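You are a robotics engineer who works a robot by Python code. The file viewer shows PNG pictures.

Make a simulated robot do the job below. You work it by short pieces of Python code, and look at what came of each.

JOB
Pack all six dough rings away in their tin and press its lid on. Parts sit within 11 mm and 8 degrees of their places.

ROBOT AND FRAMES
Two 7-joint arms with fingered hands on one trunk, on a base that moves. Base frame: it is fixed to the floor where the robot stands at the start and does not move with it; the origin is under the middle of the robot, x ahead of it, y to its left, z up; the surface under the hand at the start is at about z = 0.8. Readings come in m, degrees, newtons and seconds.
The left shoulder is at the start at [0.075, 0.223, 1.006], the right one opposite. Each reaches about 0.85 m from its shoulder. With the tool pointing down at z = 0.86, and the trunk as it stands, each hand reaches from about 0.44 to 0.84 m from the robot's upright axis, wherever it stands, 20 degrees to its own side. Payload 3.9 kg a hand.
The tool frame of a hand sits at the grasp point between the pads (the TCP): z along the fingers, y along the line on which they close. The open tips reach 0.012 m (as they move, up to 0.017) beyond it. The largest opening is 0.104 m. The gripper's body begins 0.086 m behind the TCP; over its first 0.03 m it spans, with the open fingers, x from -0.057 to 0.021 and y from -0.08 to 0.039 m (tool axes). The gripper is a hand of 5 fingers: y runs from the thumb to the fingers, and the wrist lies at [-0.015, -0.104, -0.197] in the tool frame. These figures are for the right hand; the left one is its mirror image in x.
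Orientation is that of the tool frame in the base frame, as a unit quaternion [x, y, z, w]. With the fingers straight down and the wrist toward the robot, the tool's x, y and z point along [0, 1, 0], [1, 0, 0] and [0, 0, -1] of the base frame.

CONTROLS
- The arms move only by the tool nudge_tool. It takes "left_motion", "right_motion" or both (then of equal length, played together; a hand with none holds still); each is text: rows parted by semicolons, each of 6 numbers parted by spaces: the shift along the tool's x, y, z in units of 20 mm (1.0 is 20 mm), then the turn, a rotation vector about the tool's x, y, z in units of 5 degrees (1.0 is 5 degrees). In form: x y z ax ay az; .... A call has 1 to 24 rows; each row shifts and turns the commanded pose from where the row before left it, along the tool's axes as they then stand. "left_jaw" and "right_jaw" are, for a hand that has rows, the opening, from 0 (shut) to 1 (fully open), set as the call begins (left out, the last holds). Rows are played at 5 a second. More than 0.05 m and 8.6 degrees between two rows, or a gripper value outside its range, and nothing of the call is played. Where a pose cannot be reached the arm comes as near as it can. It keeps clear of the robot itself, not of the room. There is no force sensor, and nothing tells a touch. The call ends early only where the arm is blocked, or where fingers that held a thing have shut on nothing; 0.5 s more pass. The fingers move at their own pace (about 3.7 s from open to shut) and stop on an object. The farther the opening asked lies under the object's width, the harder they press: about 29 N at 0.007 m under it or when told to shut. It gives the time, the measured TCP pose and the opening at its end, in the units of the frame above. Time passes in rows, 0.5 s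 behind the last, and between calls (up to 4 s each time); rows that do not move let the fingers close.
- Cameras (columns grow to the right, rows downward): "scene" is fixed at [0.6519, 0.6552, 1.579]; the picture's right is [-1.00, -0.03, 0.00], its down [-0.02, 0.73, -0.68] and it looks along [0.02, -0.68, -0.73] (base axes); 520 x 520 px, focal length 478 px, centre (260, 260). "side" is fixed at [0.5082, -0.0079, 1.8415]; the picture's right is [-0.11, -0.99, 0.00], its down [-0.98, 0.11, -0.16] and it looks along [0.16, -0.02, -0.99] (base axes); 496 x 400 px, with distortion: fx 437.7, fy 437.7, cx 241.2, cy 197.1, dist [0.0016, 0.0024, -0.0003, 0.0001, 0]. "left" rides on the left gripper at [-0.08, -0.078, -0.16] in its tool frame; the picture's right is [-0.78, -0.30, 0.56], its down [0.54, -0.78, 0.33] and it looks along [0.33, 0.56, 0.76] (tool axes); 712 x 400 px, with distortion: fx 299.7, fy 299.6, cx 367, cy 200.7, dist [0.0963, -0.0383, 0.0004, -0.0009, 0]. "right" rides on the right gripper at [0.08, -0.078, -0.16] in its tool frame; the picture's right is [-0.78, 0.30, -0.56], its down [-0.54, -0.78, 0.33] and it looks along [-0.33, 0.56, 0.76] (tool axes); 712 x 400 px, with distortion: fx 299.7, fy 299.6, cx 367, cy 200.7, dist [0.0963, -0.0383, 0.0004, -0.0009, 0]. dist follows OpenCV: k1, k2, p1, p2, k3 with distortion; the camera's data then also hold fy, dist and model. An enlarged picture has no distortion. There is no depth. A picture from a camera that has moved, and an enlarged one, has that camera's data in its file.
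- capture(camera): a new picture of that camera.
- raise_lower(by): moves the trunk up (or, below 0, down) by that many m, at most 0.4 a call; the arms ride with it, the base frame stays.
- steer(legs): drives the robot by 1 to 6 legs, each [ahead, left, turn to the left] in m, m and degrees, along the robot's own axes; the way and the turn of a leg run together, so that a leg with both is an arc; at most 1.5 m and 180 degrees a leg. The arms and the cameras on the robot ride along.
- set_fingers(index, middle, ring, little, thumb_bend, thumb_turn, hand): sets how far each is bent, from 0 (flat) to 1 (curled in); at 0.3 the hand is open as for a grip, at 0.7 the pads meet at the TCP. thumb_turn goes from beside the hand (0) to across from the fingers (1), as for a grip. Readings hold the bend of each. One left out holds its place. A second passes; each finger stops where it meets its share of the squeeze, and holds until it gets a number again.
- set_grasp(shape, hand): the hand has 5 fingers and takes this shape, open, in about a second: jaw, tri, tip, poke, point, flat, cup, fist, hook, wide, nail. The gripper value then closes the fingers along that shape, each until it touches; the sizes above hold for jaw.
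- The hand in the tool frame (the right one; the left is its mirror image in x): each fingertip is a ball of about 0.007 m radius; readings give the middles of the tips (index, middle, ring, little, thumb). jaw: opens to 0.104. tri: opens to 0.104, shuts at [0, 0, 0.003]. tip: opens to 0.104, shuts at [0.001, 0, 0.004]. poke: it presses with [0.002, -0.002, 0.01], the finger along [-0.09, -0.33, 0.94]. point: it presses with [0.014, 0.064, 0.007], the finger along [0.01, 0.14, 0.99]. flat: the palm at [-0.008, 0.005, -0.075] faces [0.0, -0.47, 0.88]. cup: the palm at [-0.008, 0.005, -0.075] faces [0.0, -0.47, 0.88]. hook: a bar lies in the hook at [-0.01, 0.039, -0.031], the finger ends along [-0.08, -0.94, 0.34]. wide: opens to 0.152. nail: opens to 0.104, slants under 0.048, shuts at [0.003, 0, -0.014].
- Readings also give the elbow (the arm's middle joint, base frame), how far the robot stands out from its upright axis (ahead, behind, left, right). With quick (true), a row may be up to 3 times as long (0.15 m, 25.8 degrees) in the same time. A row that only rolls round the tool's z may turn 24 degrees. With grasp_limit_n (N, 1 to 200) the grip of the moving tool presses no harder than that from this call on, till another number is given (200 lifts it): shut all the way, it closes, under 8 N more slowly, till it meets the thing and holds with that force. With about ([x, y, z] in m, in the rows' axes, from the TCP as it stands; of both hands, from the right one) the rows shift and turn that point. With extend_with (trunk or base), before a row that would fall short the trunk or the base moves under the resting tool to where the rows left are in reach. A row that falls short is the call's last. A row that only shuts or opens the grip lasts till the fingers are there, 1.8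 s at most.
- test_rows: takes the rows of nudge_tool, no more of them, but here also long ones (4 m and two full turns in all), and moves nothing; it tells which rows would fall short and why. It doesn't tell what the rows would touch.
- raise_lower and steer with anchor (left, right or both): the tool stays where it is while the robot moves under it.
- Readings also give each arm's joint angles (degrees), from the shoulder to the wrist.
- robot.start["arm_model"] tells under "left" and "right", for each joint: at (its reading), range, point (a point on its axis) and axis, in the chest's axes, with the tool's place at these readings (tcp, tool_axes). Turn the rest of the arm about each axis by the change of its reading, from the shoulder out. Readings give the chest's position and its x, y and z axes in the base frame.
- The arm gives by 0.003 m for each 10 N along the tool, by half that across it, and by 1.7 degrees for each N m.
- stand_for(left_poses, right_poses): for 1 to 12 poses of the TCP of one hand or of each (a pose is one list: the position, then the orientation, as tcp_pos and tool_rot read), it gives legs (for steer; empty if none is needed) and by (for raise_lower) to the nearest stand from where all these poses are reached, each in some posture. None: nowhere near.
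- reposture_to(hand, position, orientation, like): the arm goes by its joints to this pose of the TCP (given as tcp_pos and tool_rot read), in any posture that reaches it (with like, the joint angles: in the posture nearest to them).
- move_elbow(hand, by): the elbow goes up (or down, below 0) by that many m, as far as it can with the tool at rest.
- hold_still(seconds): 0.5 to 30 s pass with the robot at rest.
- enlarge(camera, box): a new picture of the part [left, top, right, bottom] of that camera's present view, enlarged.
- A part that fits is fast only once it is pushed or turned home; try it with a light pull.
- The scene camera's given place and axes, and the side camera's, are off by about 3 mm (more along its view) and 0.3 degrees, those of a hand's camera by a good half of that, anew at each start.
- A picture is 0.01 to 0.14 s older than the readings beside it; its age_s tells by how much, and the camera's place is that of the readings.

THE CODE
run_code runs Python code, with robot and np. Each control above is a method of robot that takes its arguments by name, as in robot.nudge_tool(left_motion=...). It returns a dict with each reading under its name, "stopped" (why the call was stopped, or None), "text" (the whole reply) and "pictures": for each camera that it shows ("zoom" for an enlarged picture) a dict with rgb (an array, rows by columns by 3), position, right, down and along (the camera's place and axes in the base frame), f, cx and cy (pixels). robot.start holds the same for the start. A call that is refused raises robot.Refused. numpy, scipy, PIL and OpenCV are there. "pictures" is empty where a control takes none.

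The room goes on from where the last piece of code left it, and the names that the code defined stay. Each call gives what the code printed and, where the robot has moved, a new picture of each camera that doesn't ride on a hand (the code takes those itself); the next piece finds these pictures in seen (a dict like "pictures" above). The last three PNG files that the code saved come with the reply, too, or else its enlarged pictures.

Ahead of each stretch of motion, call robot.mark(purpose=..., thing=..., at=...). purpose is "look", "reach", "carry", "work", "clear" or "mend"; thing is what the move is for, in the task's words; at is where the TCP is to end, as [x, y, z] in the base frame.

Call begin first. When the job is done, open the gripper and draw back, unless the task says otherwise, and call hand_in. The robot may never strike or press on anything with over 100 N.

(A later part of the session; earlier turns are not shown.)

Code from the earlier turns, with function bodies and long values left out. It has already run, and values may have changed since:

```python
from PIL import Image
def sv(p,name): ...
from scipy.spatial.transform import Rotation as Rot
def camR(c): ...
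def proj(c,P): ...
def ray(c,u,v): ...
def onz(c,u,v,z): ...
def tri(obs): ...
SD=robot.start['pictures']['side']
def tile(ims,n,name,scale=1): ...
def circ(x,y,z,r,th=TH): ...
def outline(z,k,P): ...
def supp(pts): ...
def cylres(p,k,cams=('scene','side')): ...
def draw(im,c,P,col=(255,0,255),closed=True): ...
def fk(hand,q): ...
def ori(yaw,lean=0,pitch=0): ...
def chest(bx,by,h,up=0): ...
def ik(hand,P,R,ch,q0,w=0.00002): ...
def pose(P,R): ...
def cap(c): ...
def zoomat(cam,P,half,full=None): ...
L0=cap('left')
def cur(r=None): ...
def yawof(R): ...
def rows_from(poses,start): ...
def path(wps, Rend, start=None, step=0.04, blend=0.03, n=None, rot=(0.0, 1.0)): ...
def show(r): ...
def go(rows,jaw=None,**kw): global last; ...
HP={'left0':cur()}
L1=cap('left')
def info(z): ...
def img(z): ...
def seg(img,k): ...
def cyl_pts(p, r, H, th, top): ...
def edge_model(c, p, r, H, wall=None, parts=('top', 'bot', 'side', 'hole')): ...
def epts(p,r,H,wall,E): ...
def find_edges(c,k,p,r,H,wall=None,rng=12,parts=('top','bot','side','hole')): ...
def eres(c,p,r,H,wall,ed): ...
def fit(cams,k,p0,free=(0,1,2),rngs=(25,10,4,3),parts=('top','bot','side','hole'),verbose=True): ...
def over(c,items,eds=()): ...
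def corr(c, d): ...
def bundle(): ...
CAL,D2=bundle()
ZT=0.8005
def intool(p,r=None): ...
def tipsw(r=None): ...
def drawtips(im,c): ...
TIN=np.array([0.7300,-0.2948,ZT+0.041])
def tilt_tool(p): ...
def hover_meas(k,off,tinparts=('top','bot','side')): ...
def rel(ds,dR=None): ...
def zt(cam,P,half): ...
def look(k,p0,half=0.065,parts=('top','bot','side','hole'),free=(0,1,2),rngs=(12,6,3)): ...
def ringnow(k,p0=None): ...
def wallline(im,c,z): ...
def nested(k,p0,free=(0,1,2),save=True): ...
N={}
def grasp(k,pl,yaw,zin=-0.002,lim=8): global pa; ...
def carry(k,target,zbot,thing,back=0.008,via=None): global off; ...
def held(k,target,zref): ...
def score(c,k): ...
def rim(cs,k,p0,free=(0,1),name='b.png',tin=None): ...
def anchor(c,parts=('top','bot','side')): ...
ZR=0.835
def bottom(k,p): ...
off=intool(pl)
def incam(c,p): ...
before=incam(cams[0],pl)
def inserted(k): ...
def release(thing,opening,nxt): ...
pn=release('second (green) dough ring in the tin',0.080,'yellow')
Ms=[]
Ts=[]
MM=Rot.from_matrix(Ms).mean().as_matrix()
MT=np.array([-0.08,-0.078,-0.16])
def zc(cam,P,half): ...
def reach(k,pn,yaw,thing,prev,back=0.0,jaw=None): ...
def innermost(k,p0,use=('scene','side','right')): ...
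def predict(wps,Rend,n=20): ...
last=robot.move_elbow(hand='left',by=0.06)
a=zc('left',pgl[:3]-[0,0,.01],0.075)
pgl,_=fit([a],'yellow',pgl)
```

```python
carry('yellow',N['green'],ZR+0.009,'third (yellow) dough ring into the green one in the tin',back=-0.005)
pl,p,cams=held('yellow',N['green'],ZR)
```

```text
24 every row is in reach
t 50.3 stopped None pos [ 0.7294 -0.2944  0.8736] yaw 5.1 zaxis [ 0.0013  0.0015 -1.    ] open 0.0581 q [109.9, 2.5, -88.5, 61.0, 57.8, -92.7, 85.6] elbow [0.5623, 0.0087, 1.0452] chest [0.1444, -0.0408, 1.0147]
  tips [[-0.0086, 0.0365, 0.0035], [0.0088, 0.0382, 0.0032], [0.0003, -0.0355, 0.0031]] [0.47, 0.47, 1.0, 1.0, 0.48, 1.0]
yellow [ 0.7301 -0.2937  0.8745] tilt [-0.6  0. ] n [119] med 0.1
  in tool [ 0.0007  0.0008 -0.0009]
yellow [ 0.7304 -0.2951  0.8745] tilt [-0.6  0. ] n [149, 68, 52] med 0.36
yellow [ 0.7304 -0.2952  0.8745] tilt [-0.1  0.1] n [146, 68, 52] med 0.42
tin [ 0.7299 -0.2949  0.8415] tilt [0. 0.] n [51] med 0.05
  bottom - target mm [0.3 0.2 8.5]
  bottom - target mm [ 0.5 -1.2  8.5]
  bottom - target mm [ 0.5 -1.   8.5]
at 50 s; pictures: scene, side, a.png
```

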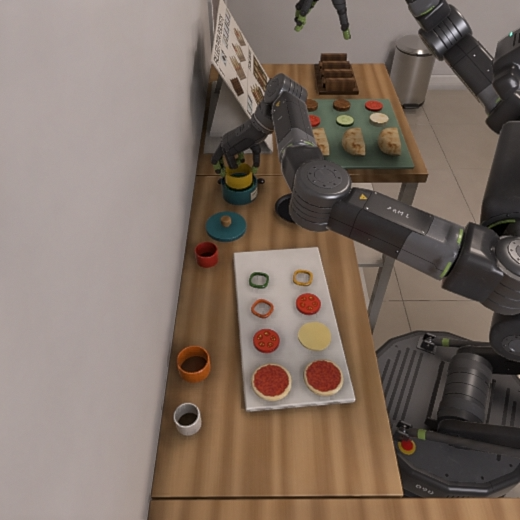

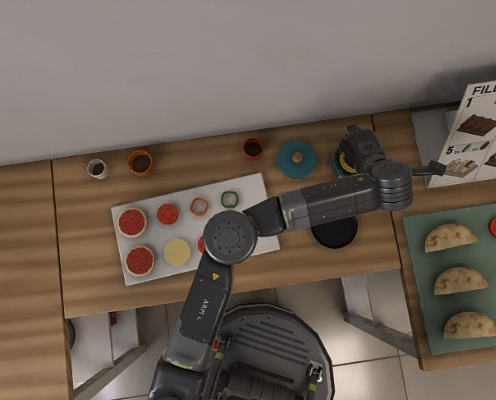

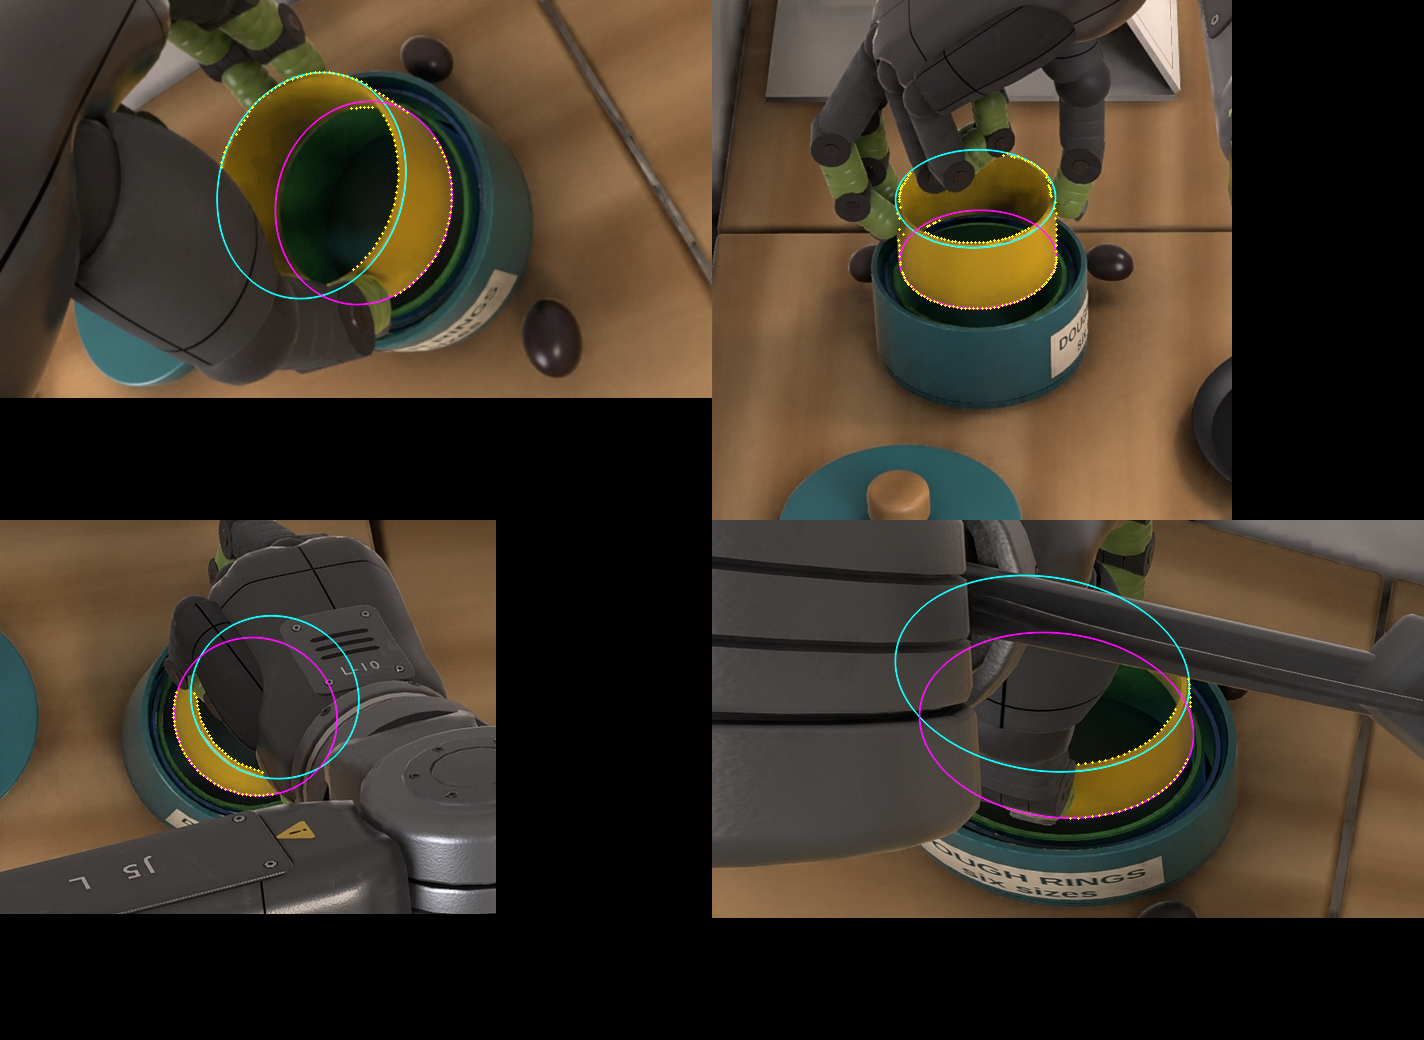

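```python
def insert(k,target,p,depth):
    global before,off
    off=intool(pl);before=incam(cams[0],pl)
    b=bottom(k,p);d=(target[:2]-b[:2])*1000;h=(b[2]-ZR)*1000-2.5;print('d',d.round(1),'h',round(h,1))
    ds=[[d[0]*.6,d[1]*.6,-h*.4],[d[0],d[1],-h]];n=int(np.ceil((depth-h)/4))
    ds+=[[d[0],d[1],-(h+(depth-h)*(i+1)/n)] for i in range(n)]
    go(rel(ds));return inserted(k)
p[3:]=p[3:]/2
q=insert('yellow',N['green'],p,19.8)
```

```text
d [-0.5  1.1] h 6.0
t 51.9 stopped None pos [ 0.729  -0.294   0.8529] yaw 5.1 zaxis [ 0.0013  0.0015 -1.    ] open 0.0581 q [109.0, 3.2, -90.7, 62.3, 58.1, -91.0, 87.5] elbow [0.5687, 0.0144, 1.0352] chest [0.1456, -0.0411, 1.0147]
  tips [[-0.0086, 0.0365, 0.0035], [0.0088, 0.0382, 0.0032], [0.0003, -0.0355, 0.0031]] [0.47, 0.47, 1.0, 1.0, 0.48, 1.0]
yellow [ 0.7298 -0.2933  0.8538] tilt [-0.6  0. ] n [76] med 0.34
  slip in hand mm [ 0.  -0.1  0. ]
yellow [ 0.7305 -0.2935  0.8542] tilt [-0.6  0. ] n [61, 26, 27] med 0.49
tin [ 0.7299 -0.2949  0.8415] tilt [0. 0.] n [50] med 0.1
at 52 s; pictures: scene, side, a.png
```

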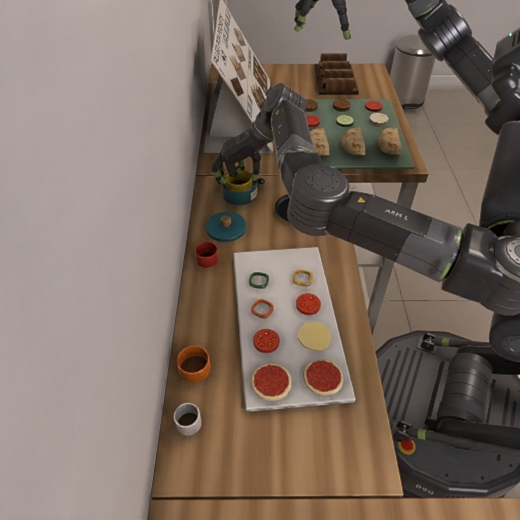

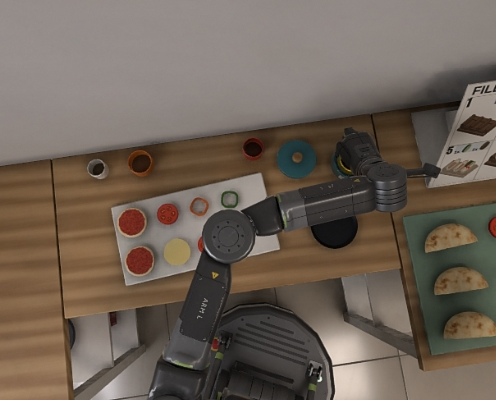

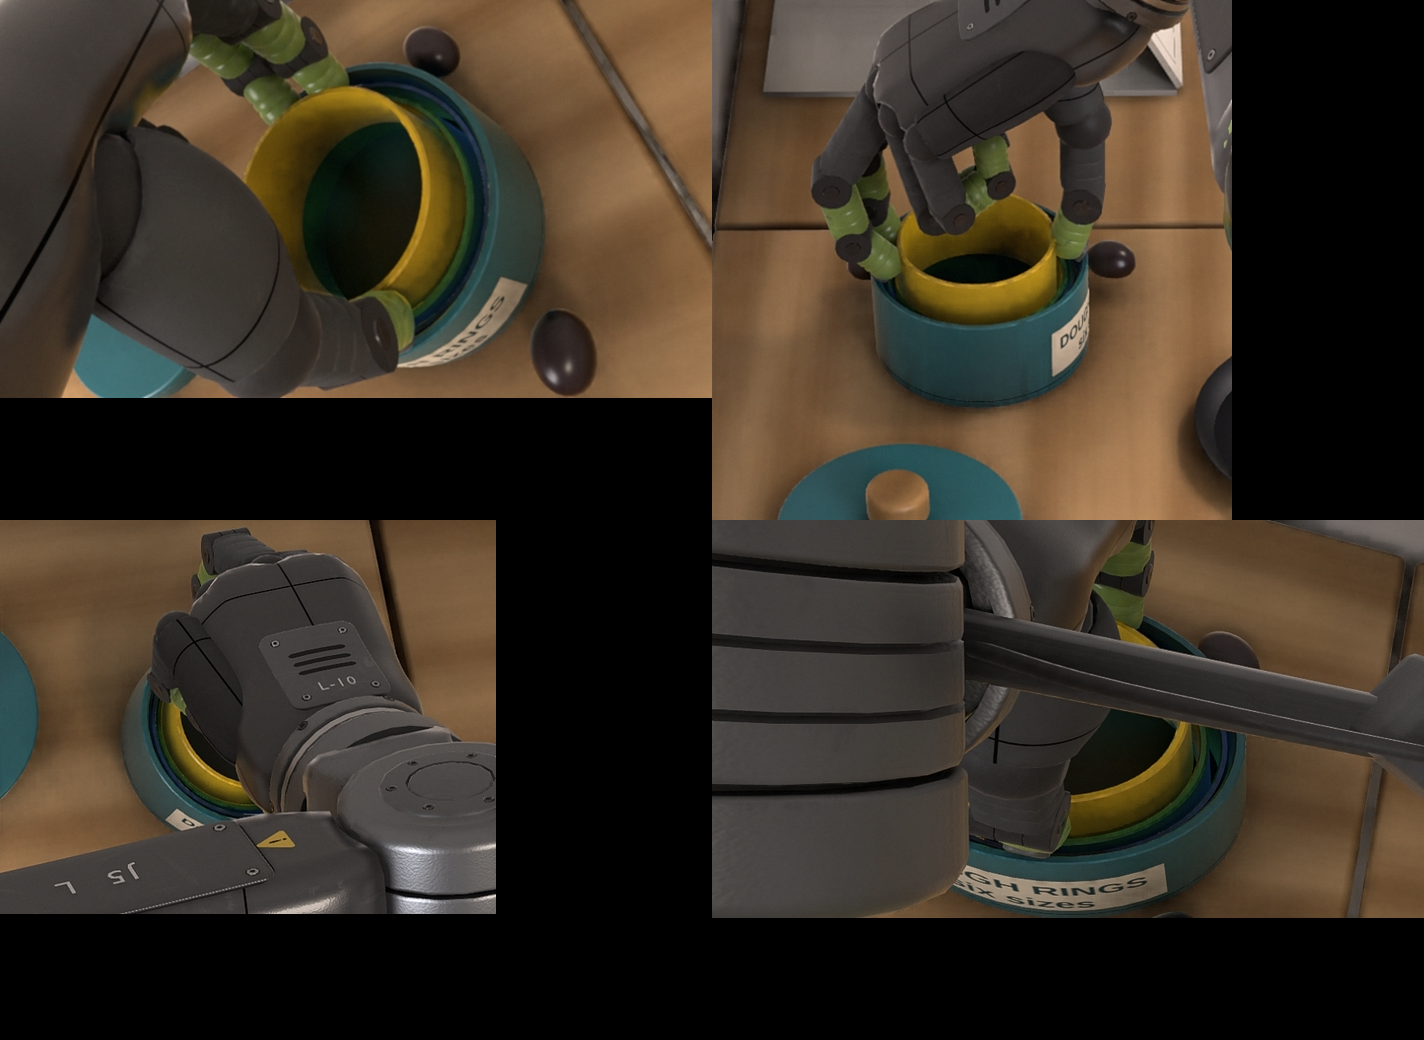

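```python
pn=release('third (yellow) dough ring in the tin',0.071,'orange')
```

```text
t 53.4 stopped None pos [ 0.7292 -0.2939  0.8529] yaw 5.1 zaxis [ 0.  0. -1.] open 0.0722 q [109.0, 3.2, -90.7, 62.3, 58.1, -91.0, 87.4] elbow [0.5687, 0.0144, 1.0352] chest [0.1457, -0.041, 1.0147]
  tips [[-0.0084, 0.0453, 0.0034], [0.0085, 0.043, 0.0044], [-0.0002, -0.0439, 0.0037]] [0.41, 0.42, 0.96, 0.97, 0.42, 0.99]
orange [0.7842 0.2056 0.8315] tilt [0. 0.] n [202, 237] med 0.4
at 53 s; pictures: scene, side, a.png
```

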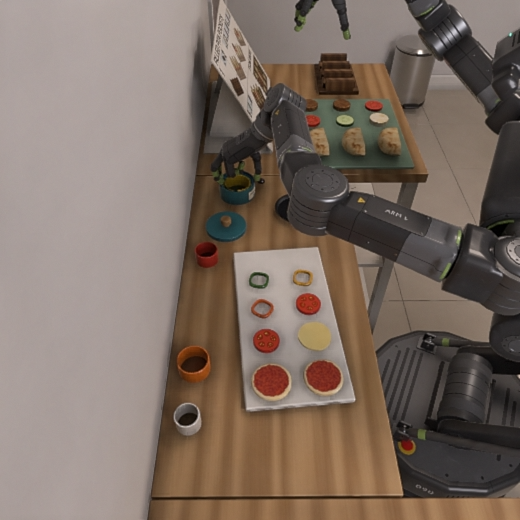

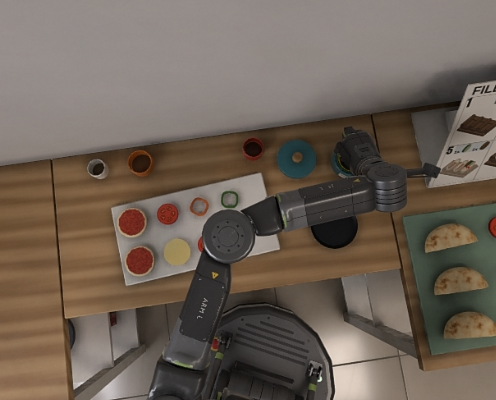

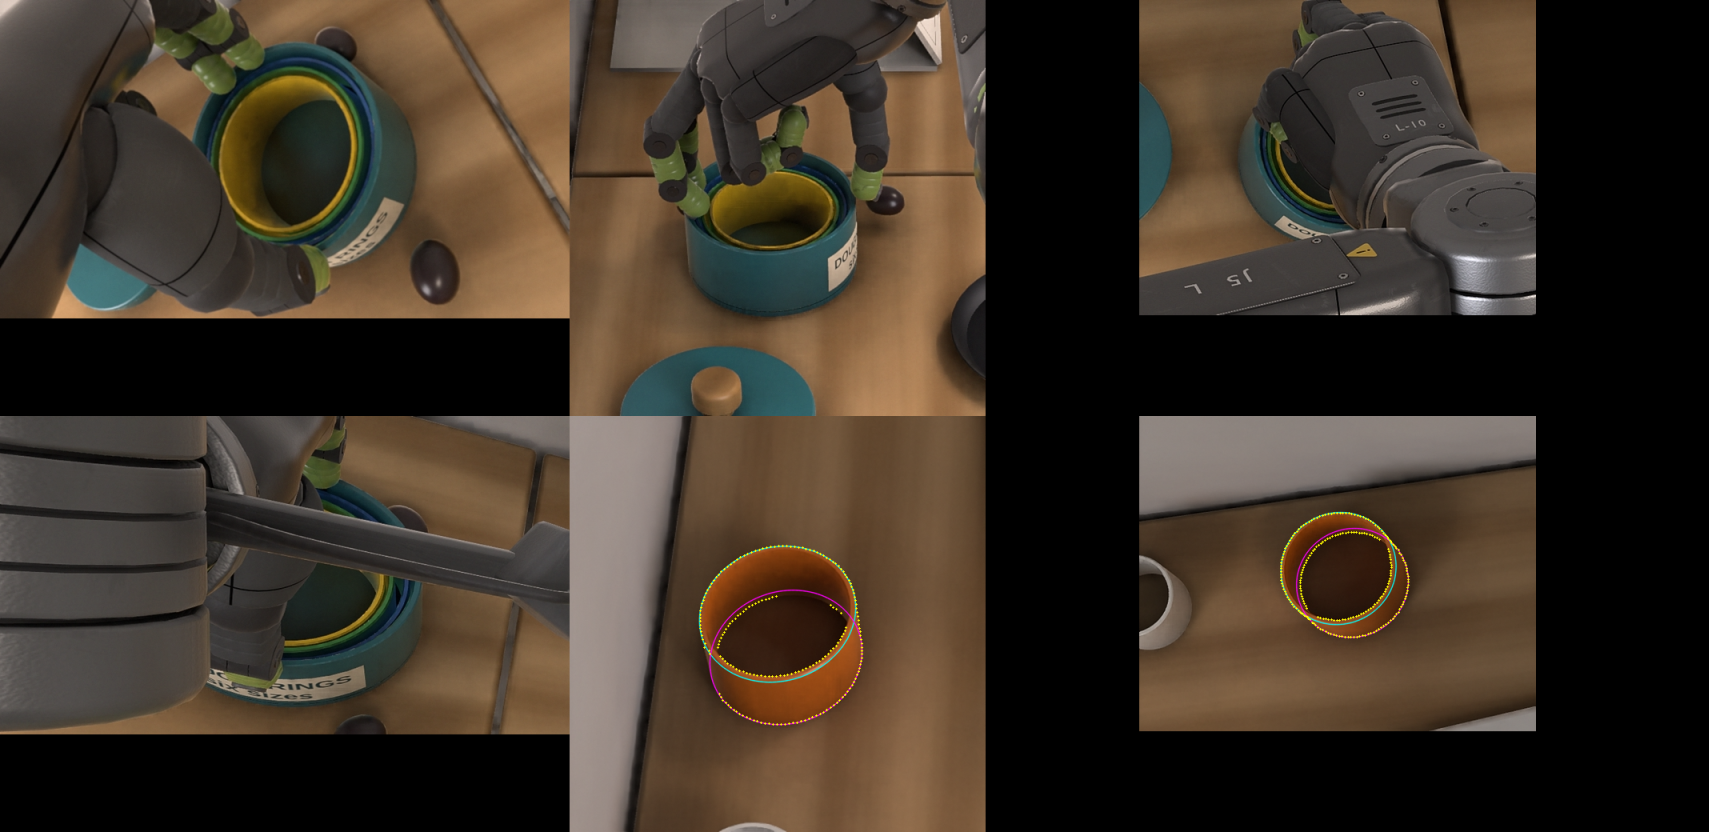

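```python
pgl=reach('orange',pn,58,'fourth (orange) dough ring','yellow',back=0.005)
def retin(use=('scene','side')):
    global TIN
    t,_=fit([zt(n,TIN-[0,0,.01],0.07) for n in use],'tin',TIN,free=(0,1));print('tin moved',((t[:3]-TIN)*1000).round(1));TIN=t[:3].copy()
retin(('side',))
N['yellow']=innermost('yellow',TIN,('side','right'))
```

```text
19 every row is in reach
t 58.2 stopped None pos [0.779  0.2043 0.8634] yaw 58.1 zaxis [ 4.4e-03  8.0e-04 -1.0e+00] open 0.0717 q [127.5, 66.5, -111.0, 98.4, 64.5, -103.2, 108.3] elbow [0.518, 0.3597, 1.0588] chest [0.1461, -0.0383, 1.0137]
  tips [[-0.0083, 0.0428, 0.0047], [0.0085, 0.043, 0.0044], [-0.0002, -0.0439, 0.0037]] [0.43, 0.42, 0.95, 0.96, 0.42, 0.99]
orange [0.7832 0.2055 0.8305] tilt [0. 0.] n [191] med 0.11
[-0.0028  0.0032  0.0329]
tin [ 0.7358 -0.2955  0.8415] tilt [0. 0.] n [96] med 0.07
tin moved [ 5.8 -0.7  0. ]
   anchor [ 0.06 -0.04  0.  ] 96
   anchor [0.65 1.45 0.  ] 98
rim yellow rel TIN mm [-0.58  0.25 -6.54] [0. 0.] [100, 100] 0.11
at 58 s; pictures: scene, side, a.png, b.png
```

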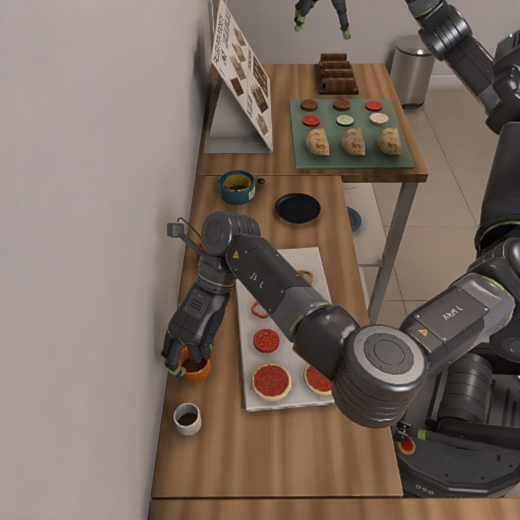

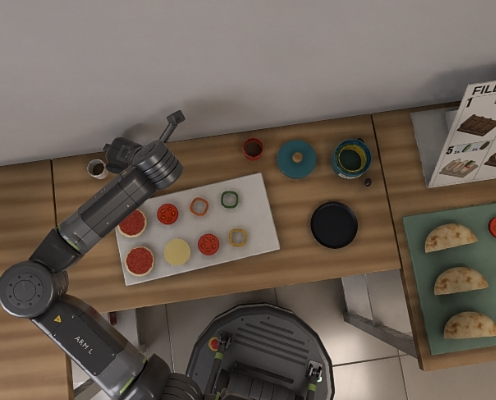

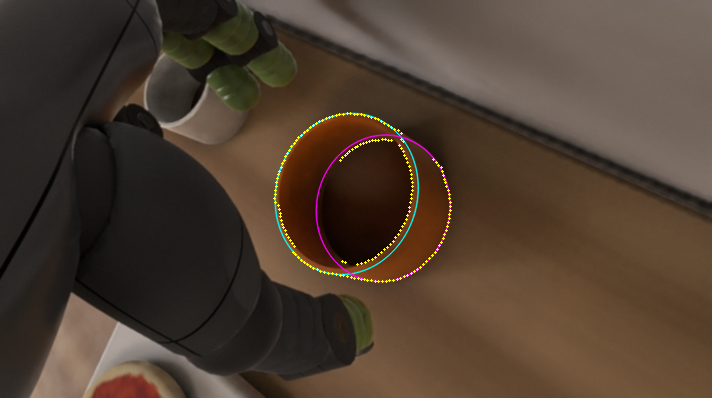

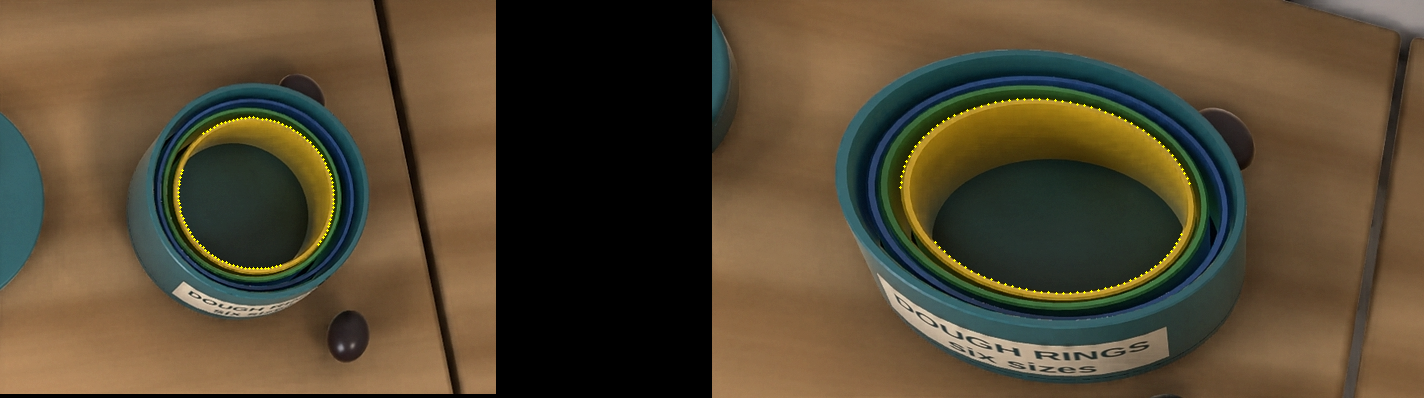

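```python
N['yellow']=innermost('yellow',TIN)
grasp('orange',pgl,58,zin=-0.0015)
```

```text
anchor [0.12 0.02 0.  ] 117
   anchor [ 0.07 -0.05  0.  ] 95
   anchor [0.65 1.45 0.  ] 98
rim yellow rel TIN mm [-0.78  0.19 -6.1 ] [0. 0.] [100, 100, 100] 0.18
t 59.2 stopped None pos [0.784  0.2063 0.8297] yaw 58.1 zaxis [ 4.4e-03  8.0e-04 -1.0e+00] open 0.0717 q [123.1, 66.6, -111.6, 98.0, 62.6, -99.4, 110.5] elbow [0.5219, 0.3574, 1.0482] chest [0.1463, -0.0383, 1.0136]
  tips [[-0.0083, 0.0428, 0.0047], [0.0085, 0.043, 0.0044], [-0.0002, -0.0439, 0.0037]] [0.43, 0.42, 0.95, 0.96, 0.42, 0.99]
orange [0.7836 0.2066 0.8318] tilt [0. 0.] n [147] med 0.41
before closing [ 0.0005  0.0001 -0.0021]
t 60.9 stopped None pos [0.7847 0.2063 0.8297] yaw 58.1 zaxis [-0.0077  0.0022 -1.    ] open 0.049 q [123.1, 66.4, -111.5, 97.5, 63.1, -99.5, 109.9] elbow [0.5195, 0.3562, 1.0486] chest [0.1461, -0.0383, 1.0137]
  tips [[-0.0093, 0.0296, 0.0035], [0.0088, 0.0313, 0.0041], [0.0001, -0.035, 0.0029]] [0.52, 0.52, 0.98, 0.99, 0.49, 1.0]
orange [0.7834 0.2051 0.8315] tilt [-0.  -0.1] n [120] med 0.11
held [ 0.0005 -0.0017 -0.0018]
at 61 s; pictures: scene, side, b.png, a.png
```

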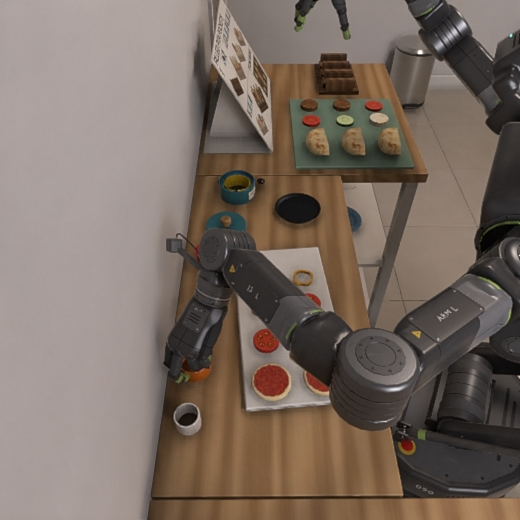

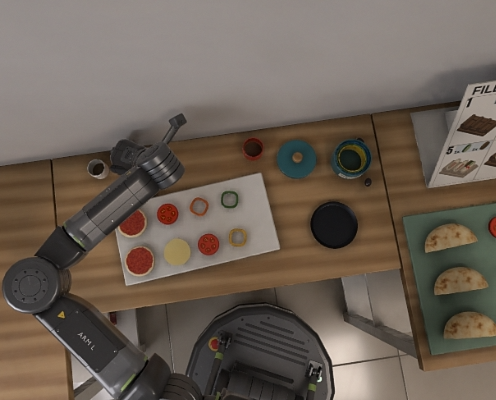

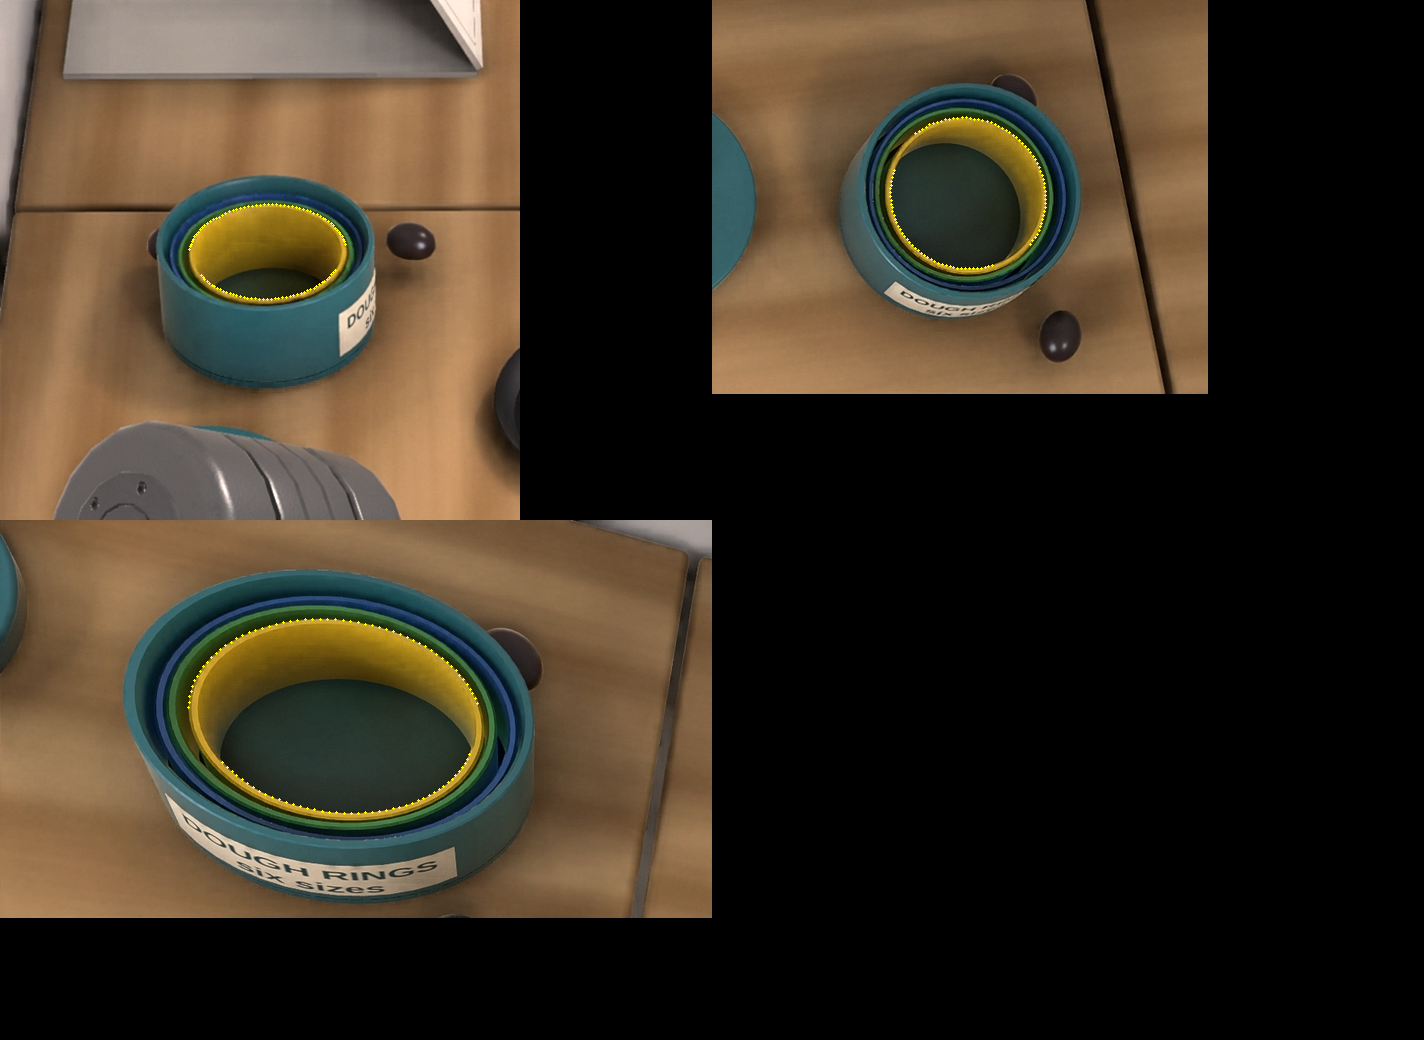

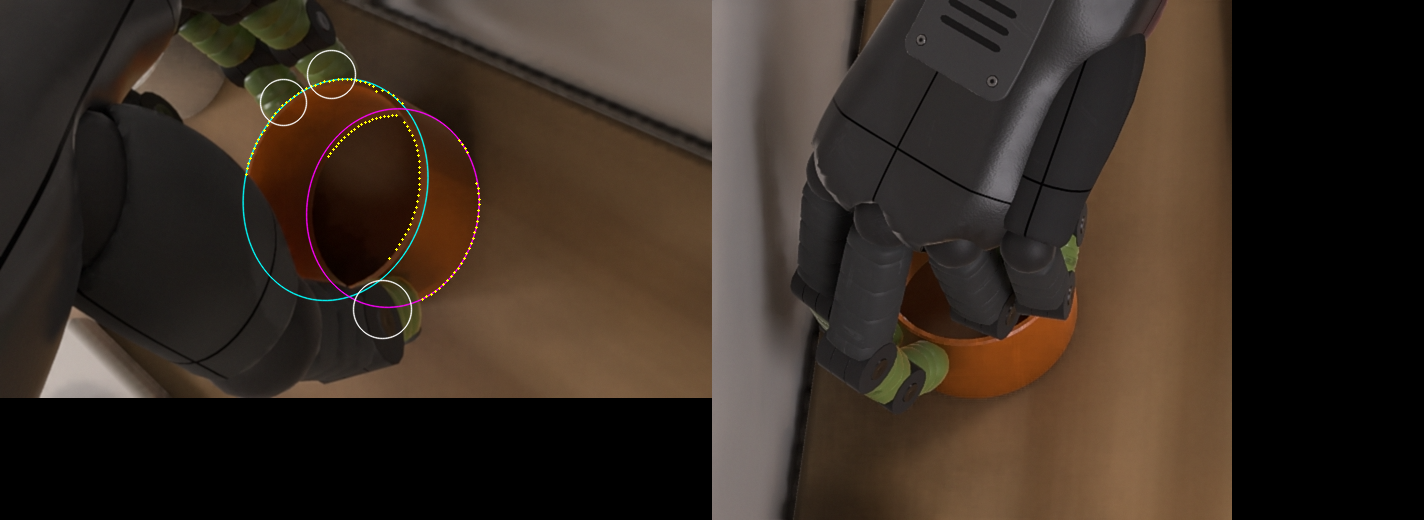

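```python
carry('orange',N['yellow'],ZR+0.010,'fourth (orange) dough ring into the yellow one in the tin',back=0.012)
pl,p,cams=held('orange',N['yellow'],ZR)
```

```text
21 every row is in reach
t 66.3 stopped None pos [ 0.7321 -0.2937  0.8737] yaw 4.8 zaxis [ 0.  0. -1.] open 0.049 q [117.0, 2.1, -101.6, 60.5, 70.2, -85.2, 88.2] elbow [0.5586, 0.0079, 1.08] chest [0.146, -0.0414, 1.0146]
  tips [[-0.0093, 0.0296, 0.0035], [0.0088, 0.0313, 0.0041], [0.0001, -0.035, 0.0029]] [0.52, 0.52, 1.0, 1.0, 0.49, 1.0]
orange [ 0.7302 -0.2936  0.8756] tilt [ 0.3 -0. ] n [122] med 0.13
  in tool [ 0.0002 -0.0019 -0.0019]
orange [ 0.7321 -0.2946  0.875 ] tilt [ 0.3 -0. ] n [121, 64, 68] med 0.38
orange [ 0.7321 -0.2947  0.875 ] tilt [ 0.9 -0.1] n [120, 63, 67] med 0.15
tin [ 0.7357 -0.2956  0.8415] tilt [0. 0.] n [53] med 0.1
  bottom - target mm [-4.8  1.8  9.6]
  bottom - target mm [-2.9  0.8  9. ]
  bottom - target mm [-2.8  1.1  9. ]
at 66 s; pictures: scene, side, a.png
```

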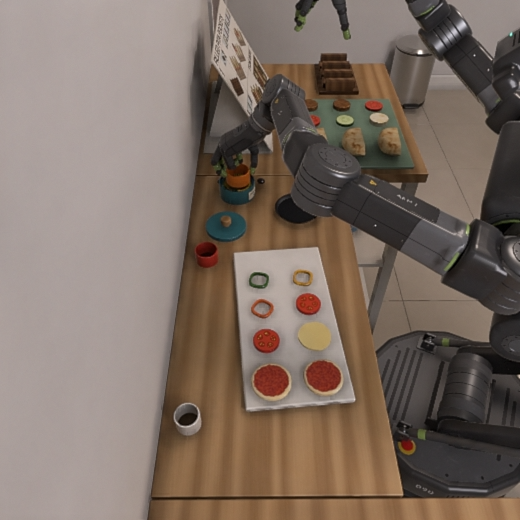

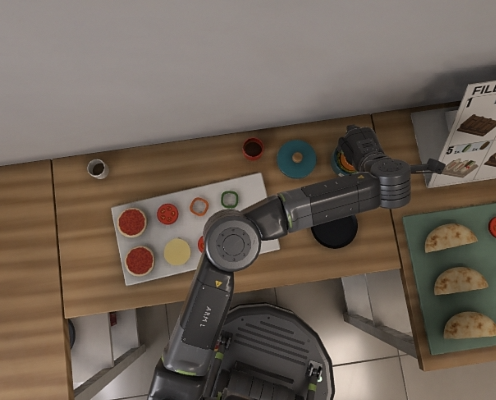

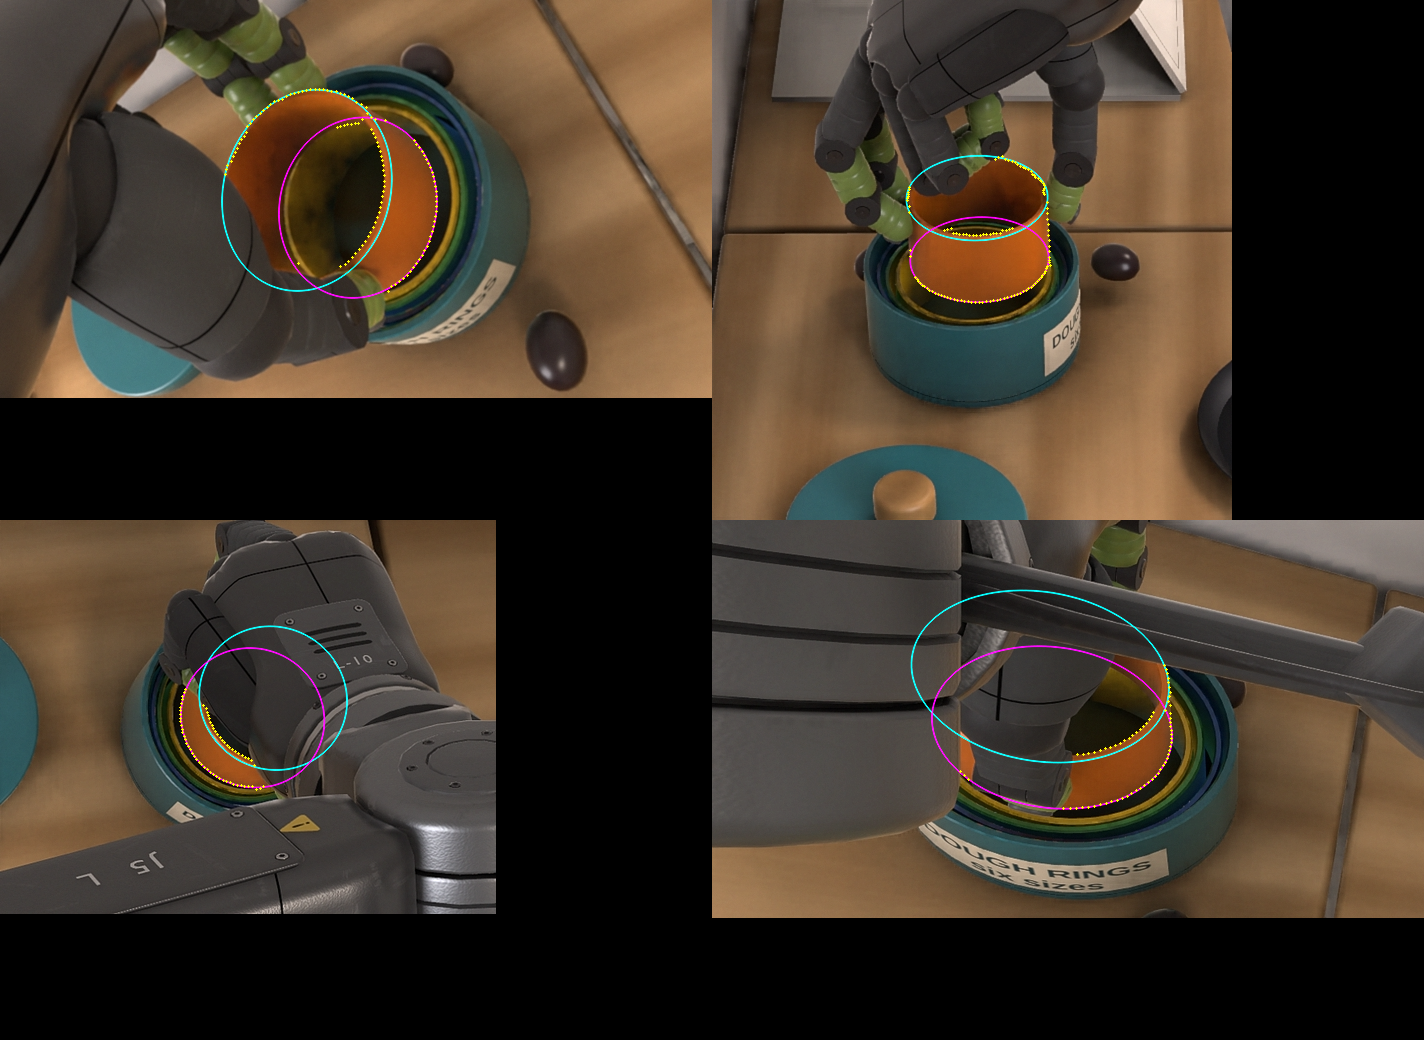

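```python
q=insert('orange',N['yellow'],p,17.3)
```

```text
d [ 2.9 -0.8] h 6.5
t 67.6 stopped None pos [ 0.7384 -0.2951  0.8567] yaw 4.8 zaxis [ 0.  0. -1.] open 0.049 q [115.3, 1.9, -102.1, 59.7, 69.0, -84.0, 88.4] elbow [0.5599, 0.009, 1.0703] chest [0.146, -0.0414, 1.0146]
  tips [[-0.0093, 0.0296, 0.0035], [0.0088, 0.0313, 0.0041], [0.0001, -0.035, 0.0029]] [0.52, 0.52, 1.0, 1.0, 0.49, 1.0]
orange [ 0.7389 -0.2935  0.8544] tilt [ 0.3 -0. ] n [87] med 0.71
  slip in hand mm [0.5 0.2 5.1]
orange [ 0.7362 -0.2956  0.8594] tilt [ 0.3 -0. ] n [54, 22, 23] med 0.44
tin [ 0.7356 -0.2956  0.8415] tilt [0. 0.] n [49] med 0.05
at 68 s; pictures: scene, side, a.png
```

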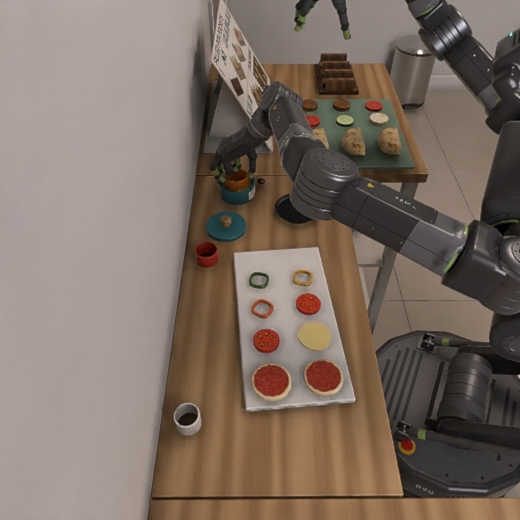

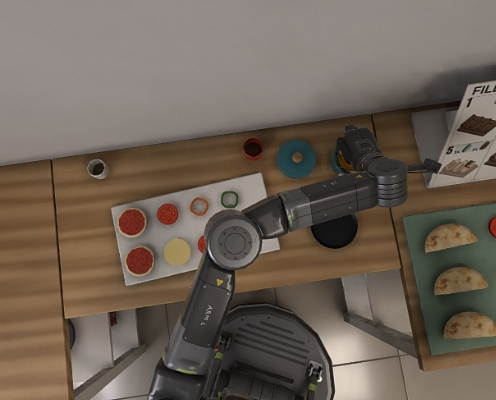

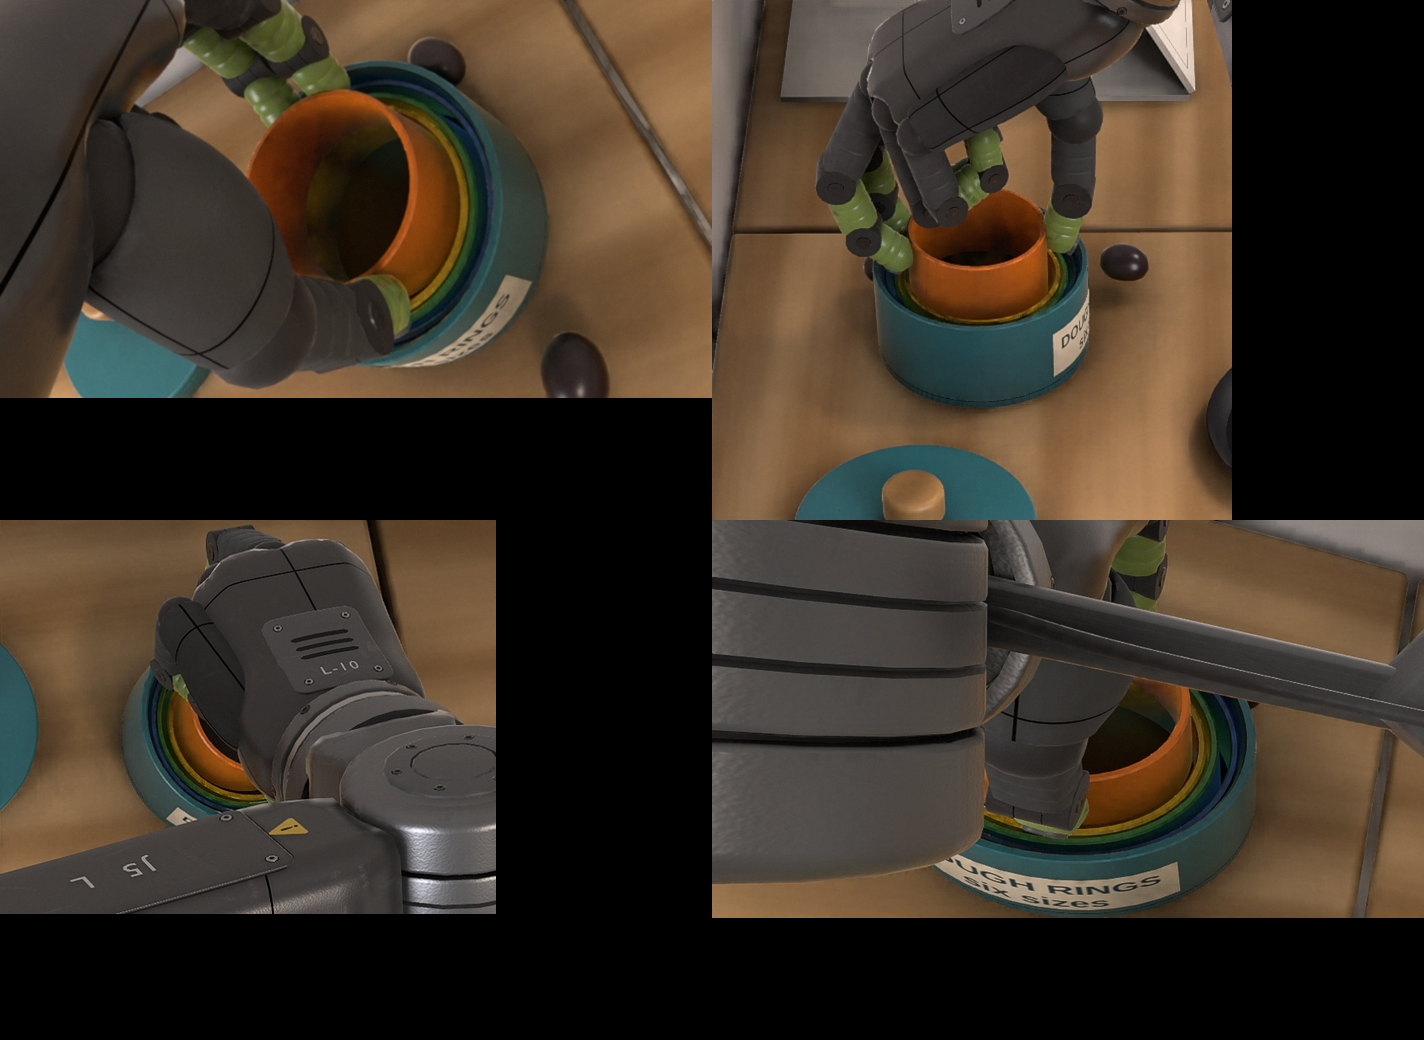

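```python
pn=release('fourth (orange) dough ring in the tin',0.063,'red')
```

```text
t 69.1 stopped None pos [ 0.7379 -0.2955  0.8565] yaw 4.8 zaxis [ 0.  0. -1.] open 0.0646 q [115.3, 1.8, -102.1, 59.7, 69.0, -84.0, 88.5] elbow [0.5599, 0.009, 1.0703] chest [0.1459, -0.0414, 1.0146]
  tips [[-0.0093, 0.039, 0.0043], [0.0091, 0.0391, 0.0035], [-0.0005, -0.0394, 0.003]] [0.45, 0.46, 0.96, 0.98, 0.45, 0.99]
red [ 0.7888 -0.0662  0.8315] tilt [0. 0.] n [142, 189] med 0.13
at 69 s; pictures: scene, side, a.png
```

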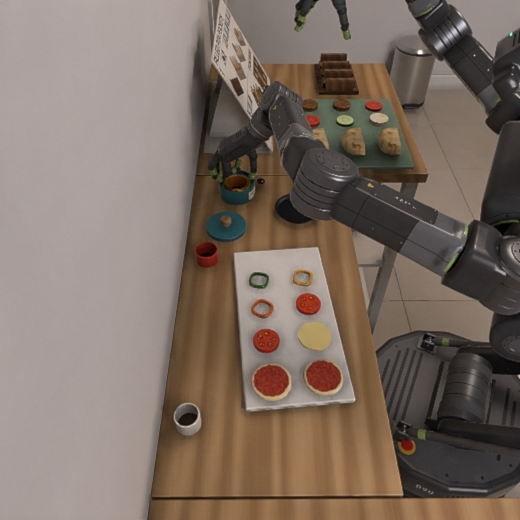

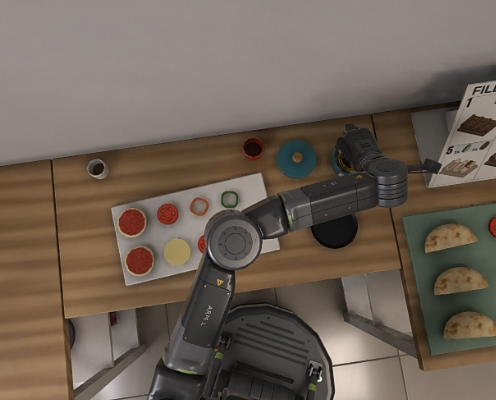

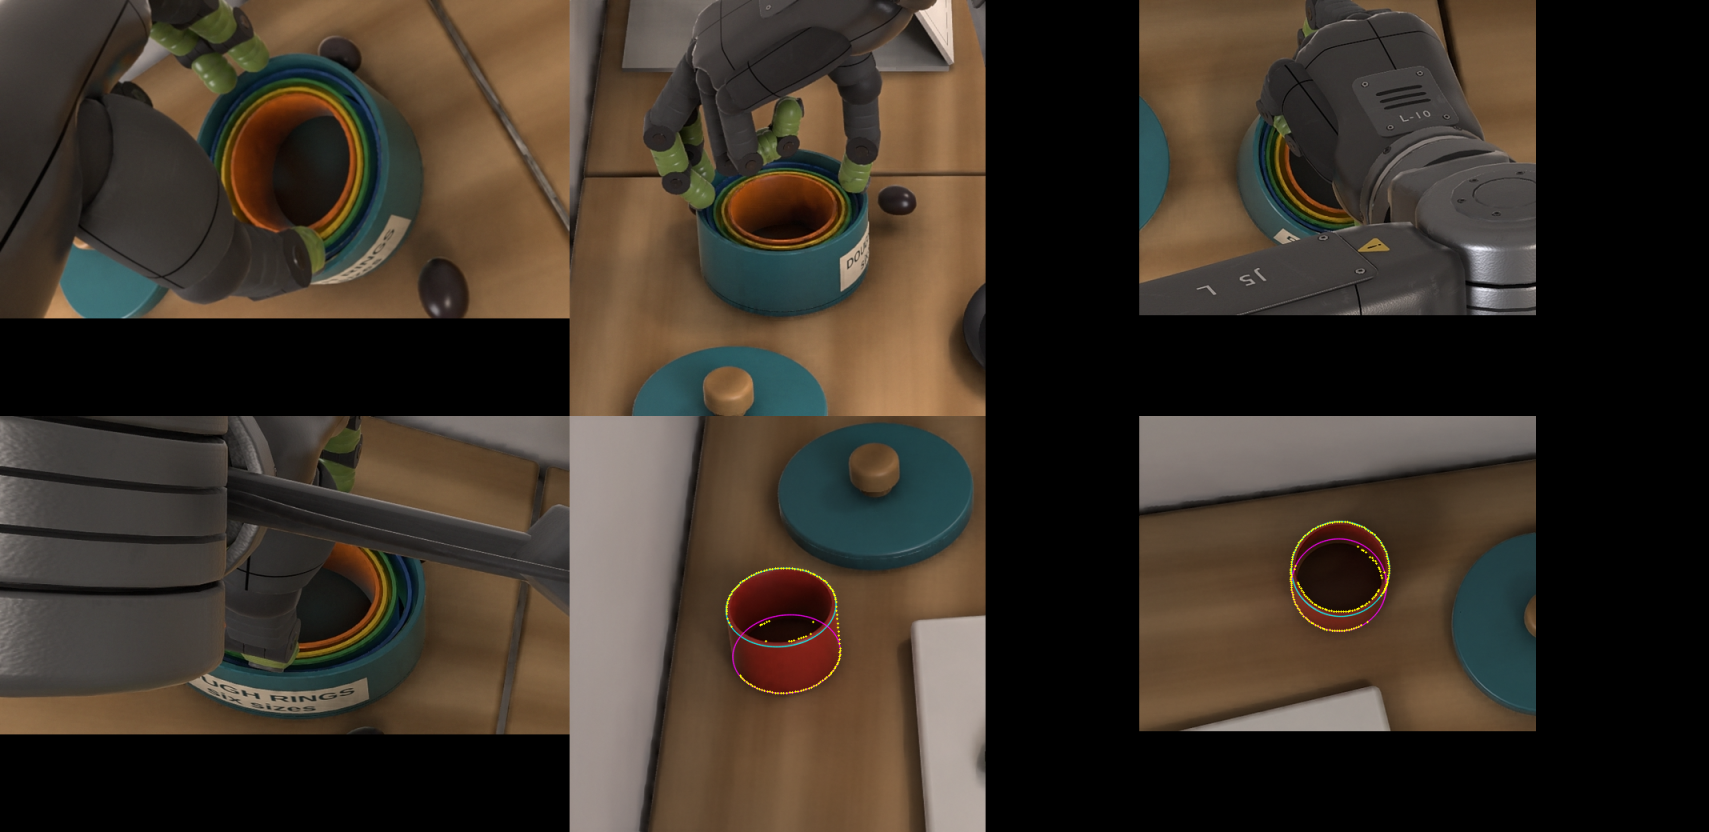

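```python
pgl=reach('red',pn,54,'fifth (red) dough ring','orange',back=0.004)
retin(('side',))
N['orange']=innermost('orange',N['yellow'],('side','right'))
```

```text
11 every row is in reach
t 71.8 stopped None pos [ 0.7827 -0.0664  0.8626] yaw 54.0 zaxis [ 0.0069  0.002  -1.    ] open 0.0647 q [120.5, 24.7, -109.2, 74.6, 77.1, -104.0, 122.6] elbow [0.5846, 0.1368, 1.0907] chest [0.1451, -0.0414, 1.015]
  tips [[-0.0093, 0.039, 0.0043], [0.0091, 0.0391, 0.0035], [-0.0005, -0.0394, 0.003]] [0.45, 0.46, 0.95, 0.96, 0.45, 0.99]
red [ 0.788  -0.0652  0.8311] tilt [0. 0.] n [134] med 0.1
[-0.0034  0.0039  0.0316]
tin [ 0.7357 -0.2954  0.8415] tilt [0. 0.] n [95] med 0.06
tin moved [-0.1  0.   0. ]
   anchor [ 0.01 -0.    0.  ] 95
   anchor [0.24 0.54 0.  ] 98
rim orange rel TIN mm [ 0.17 -0.98 -6.79] [0. 0.] [100, 100] 0.36
at 72 s; pictures: scene, side, a.png, b.png
```

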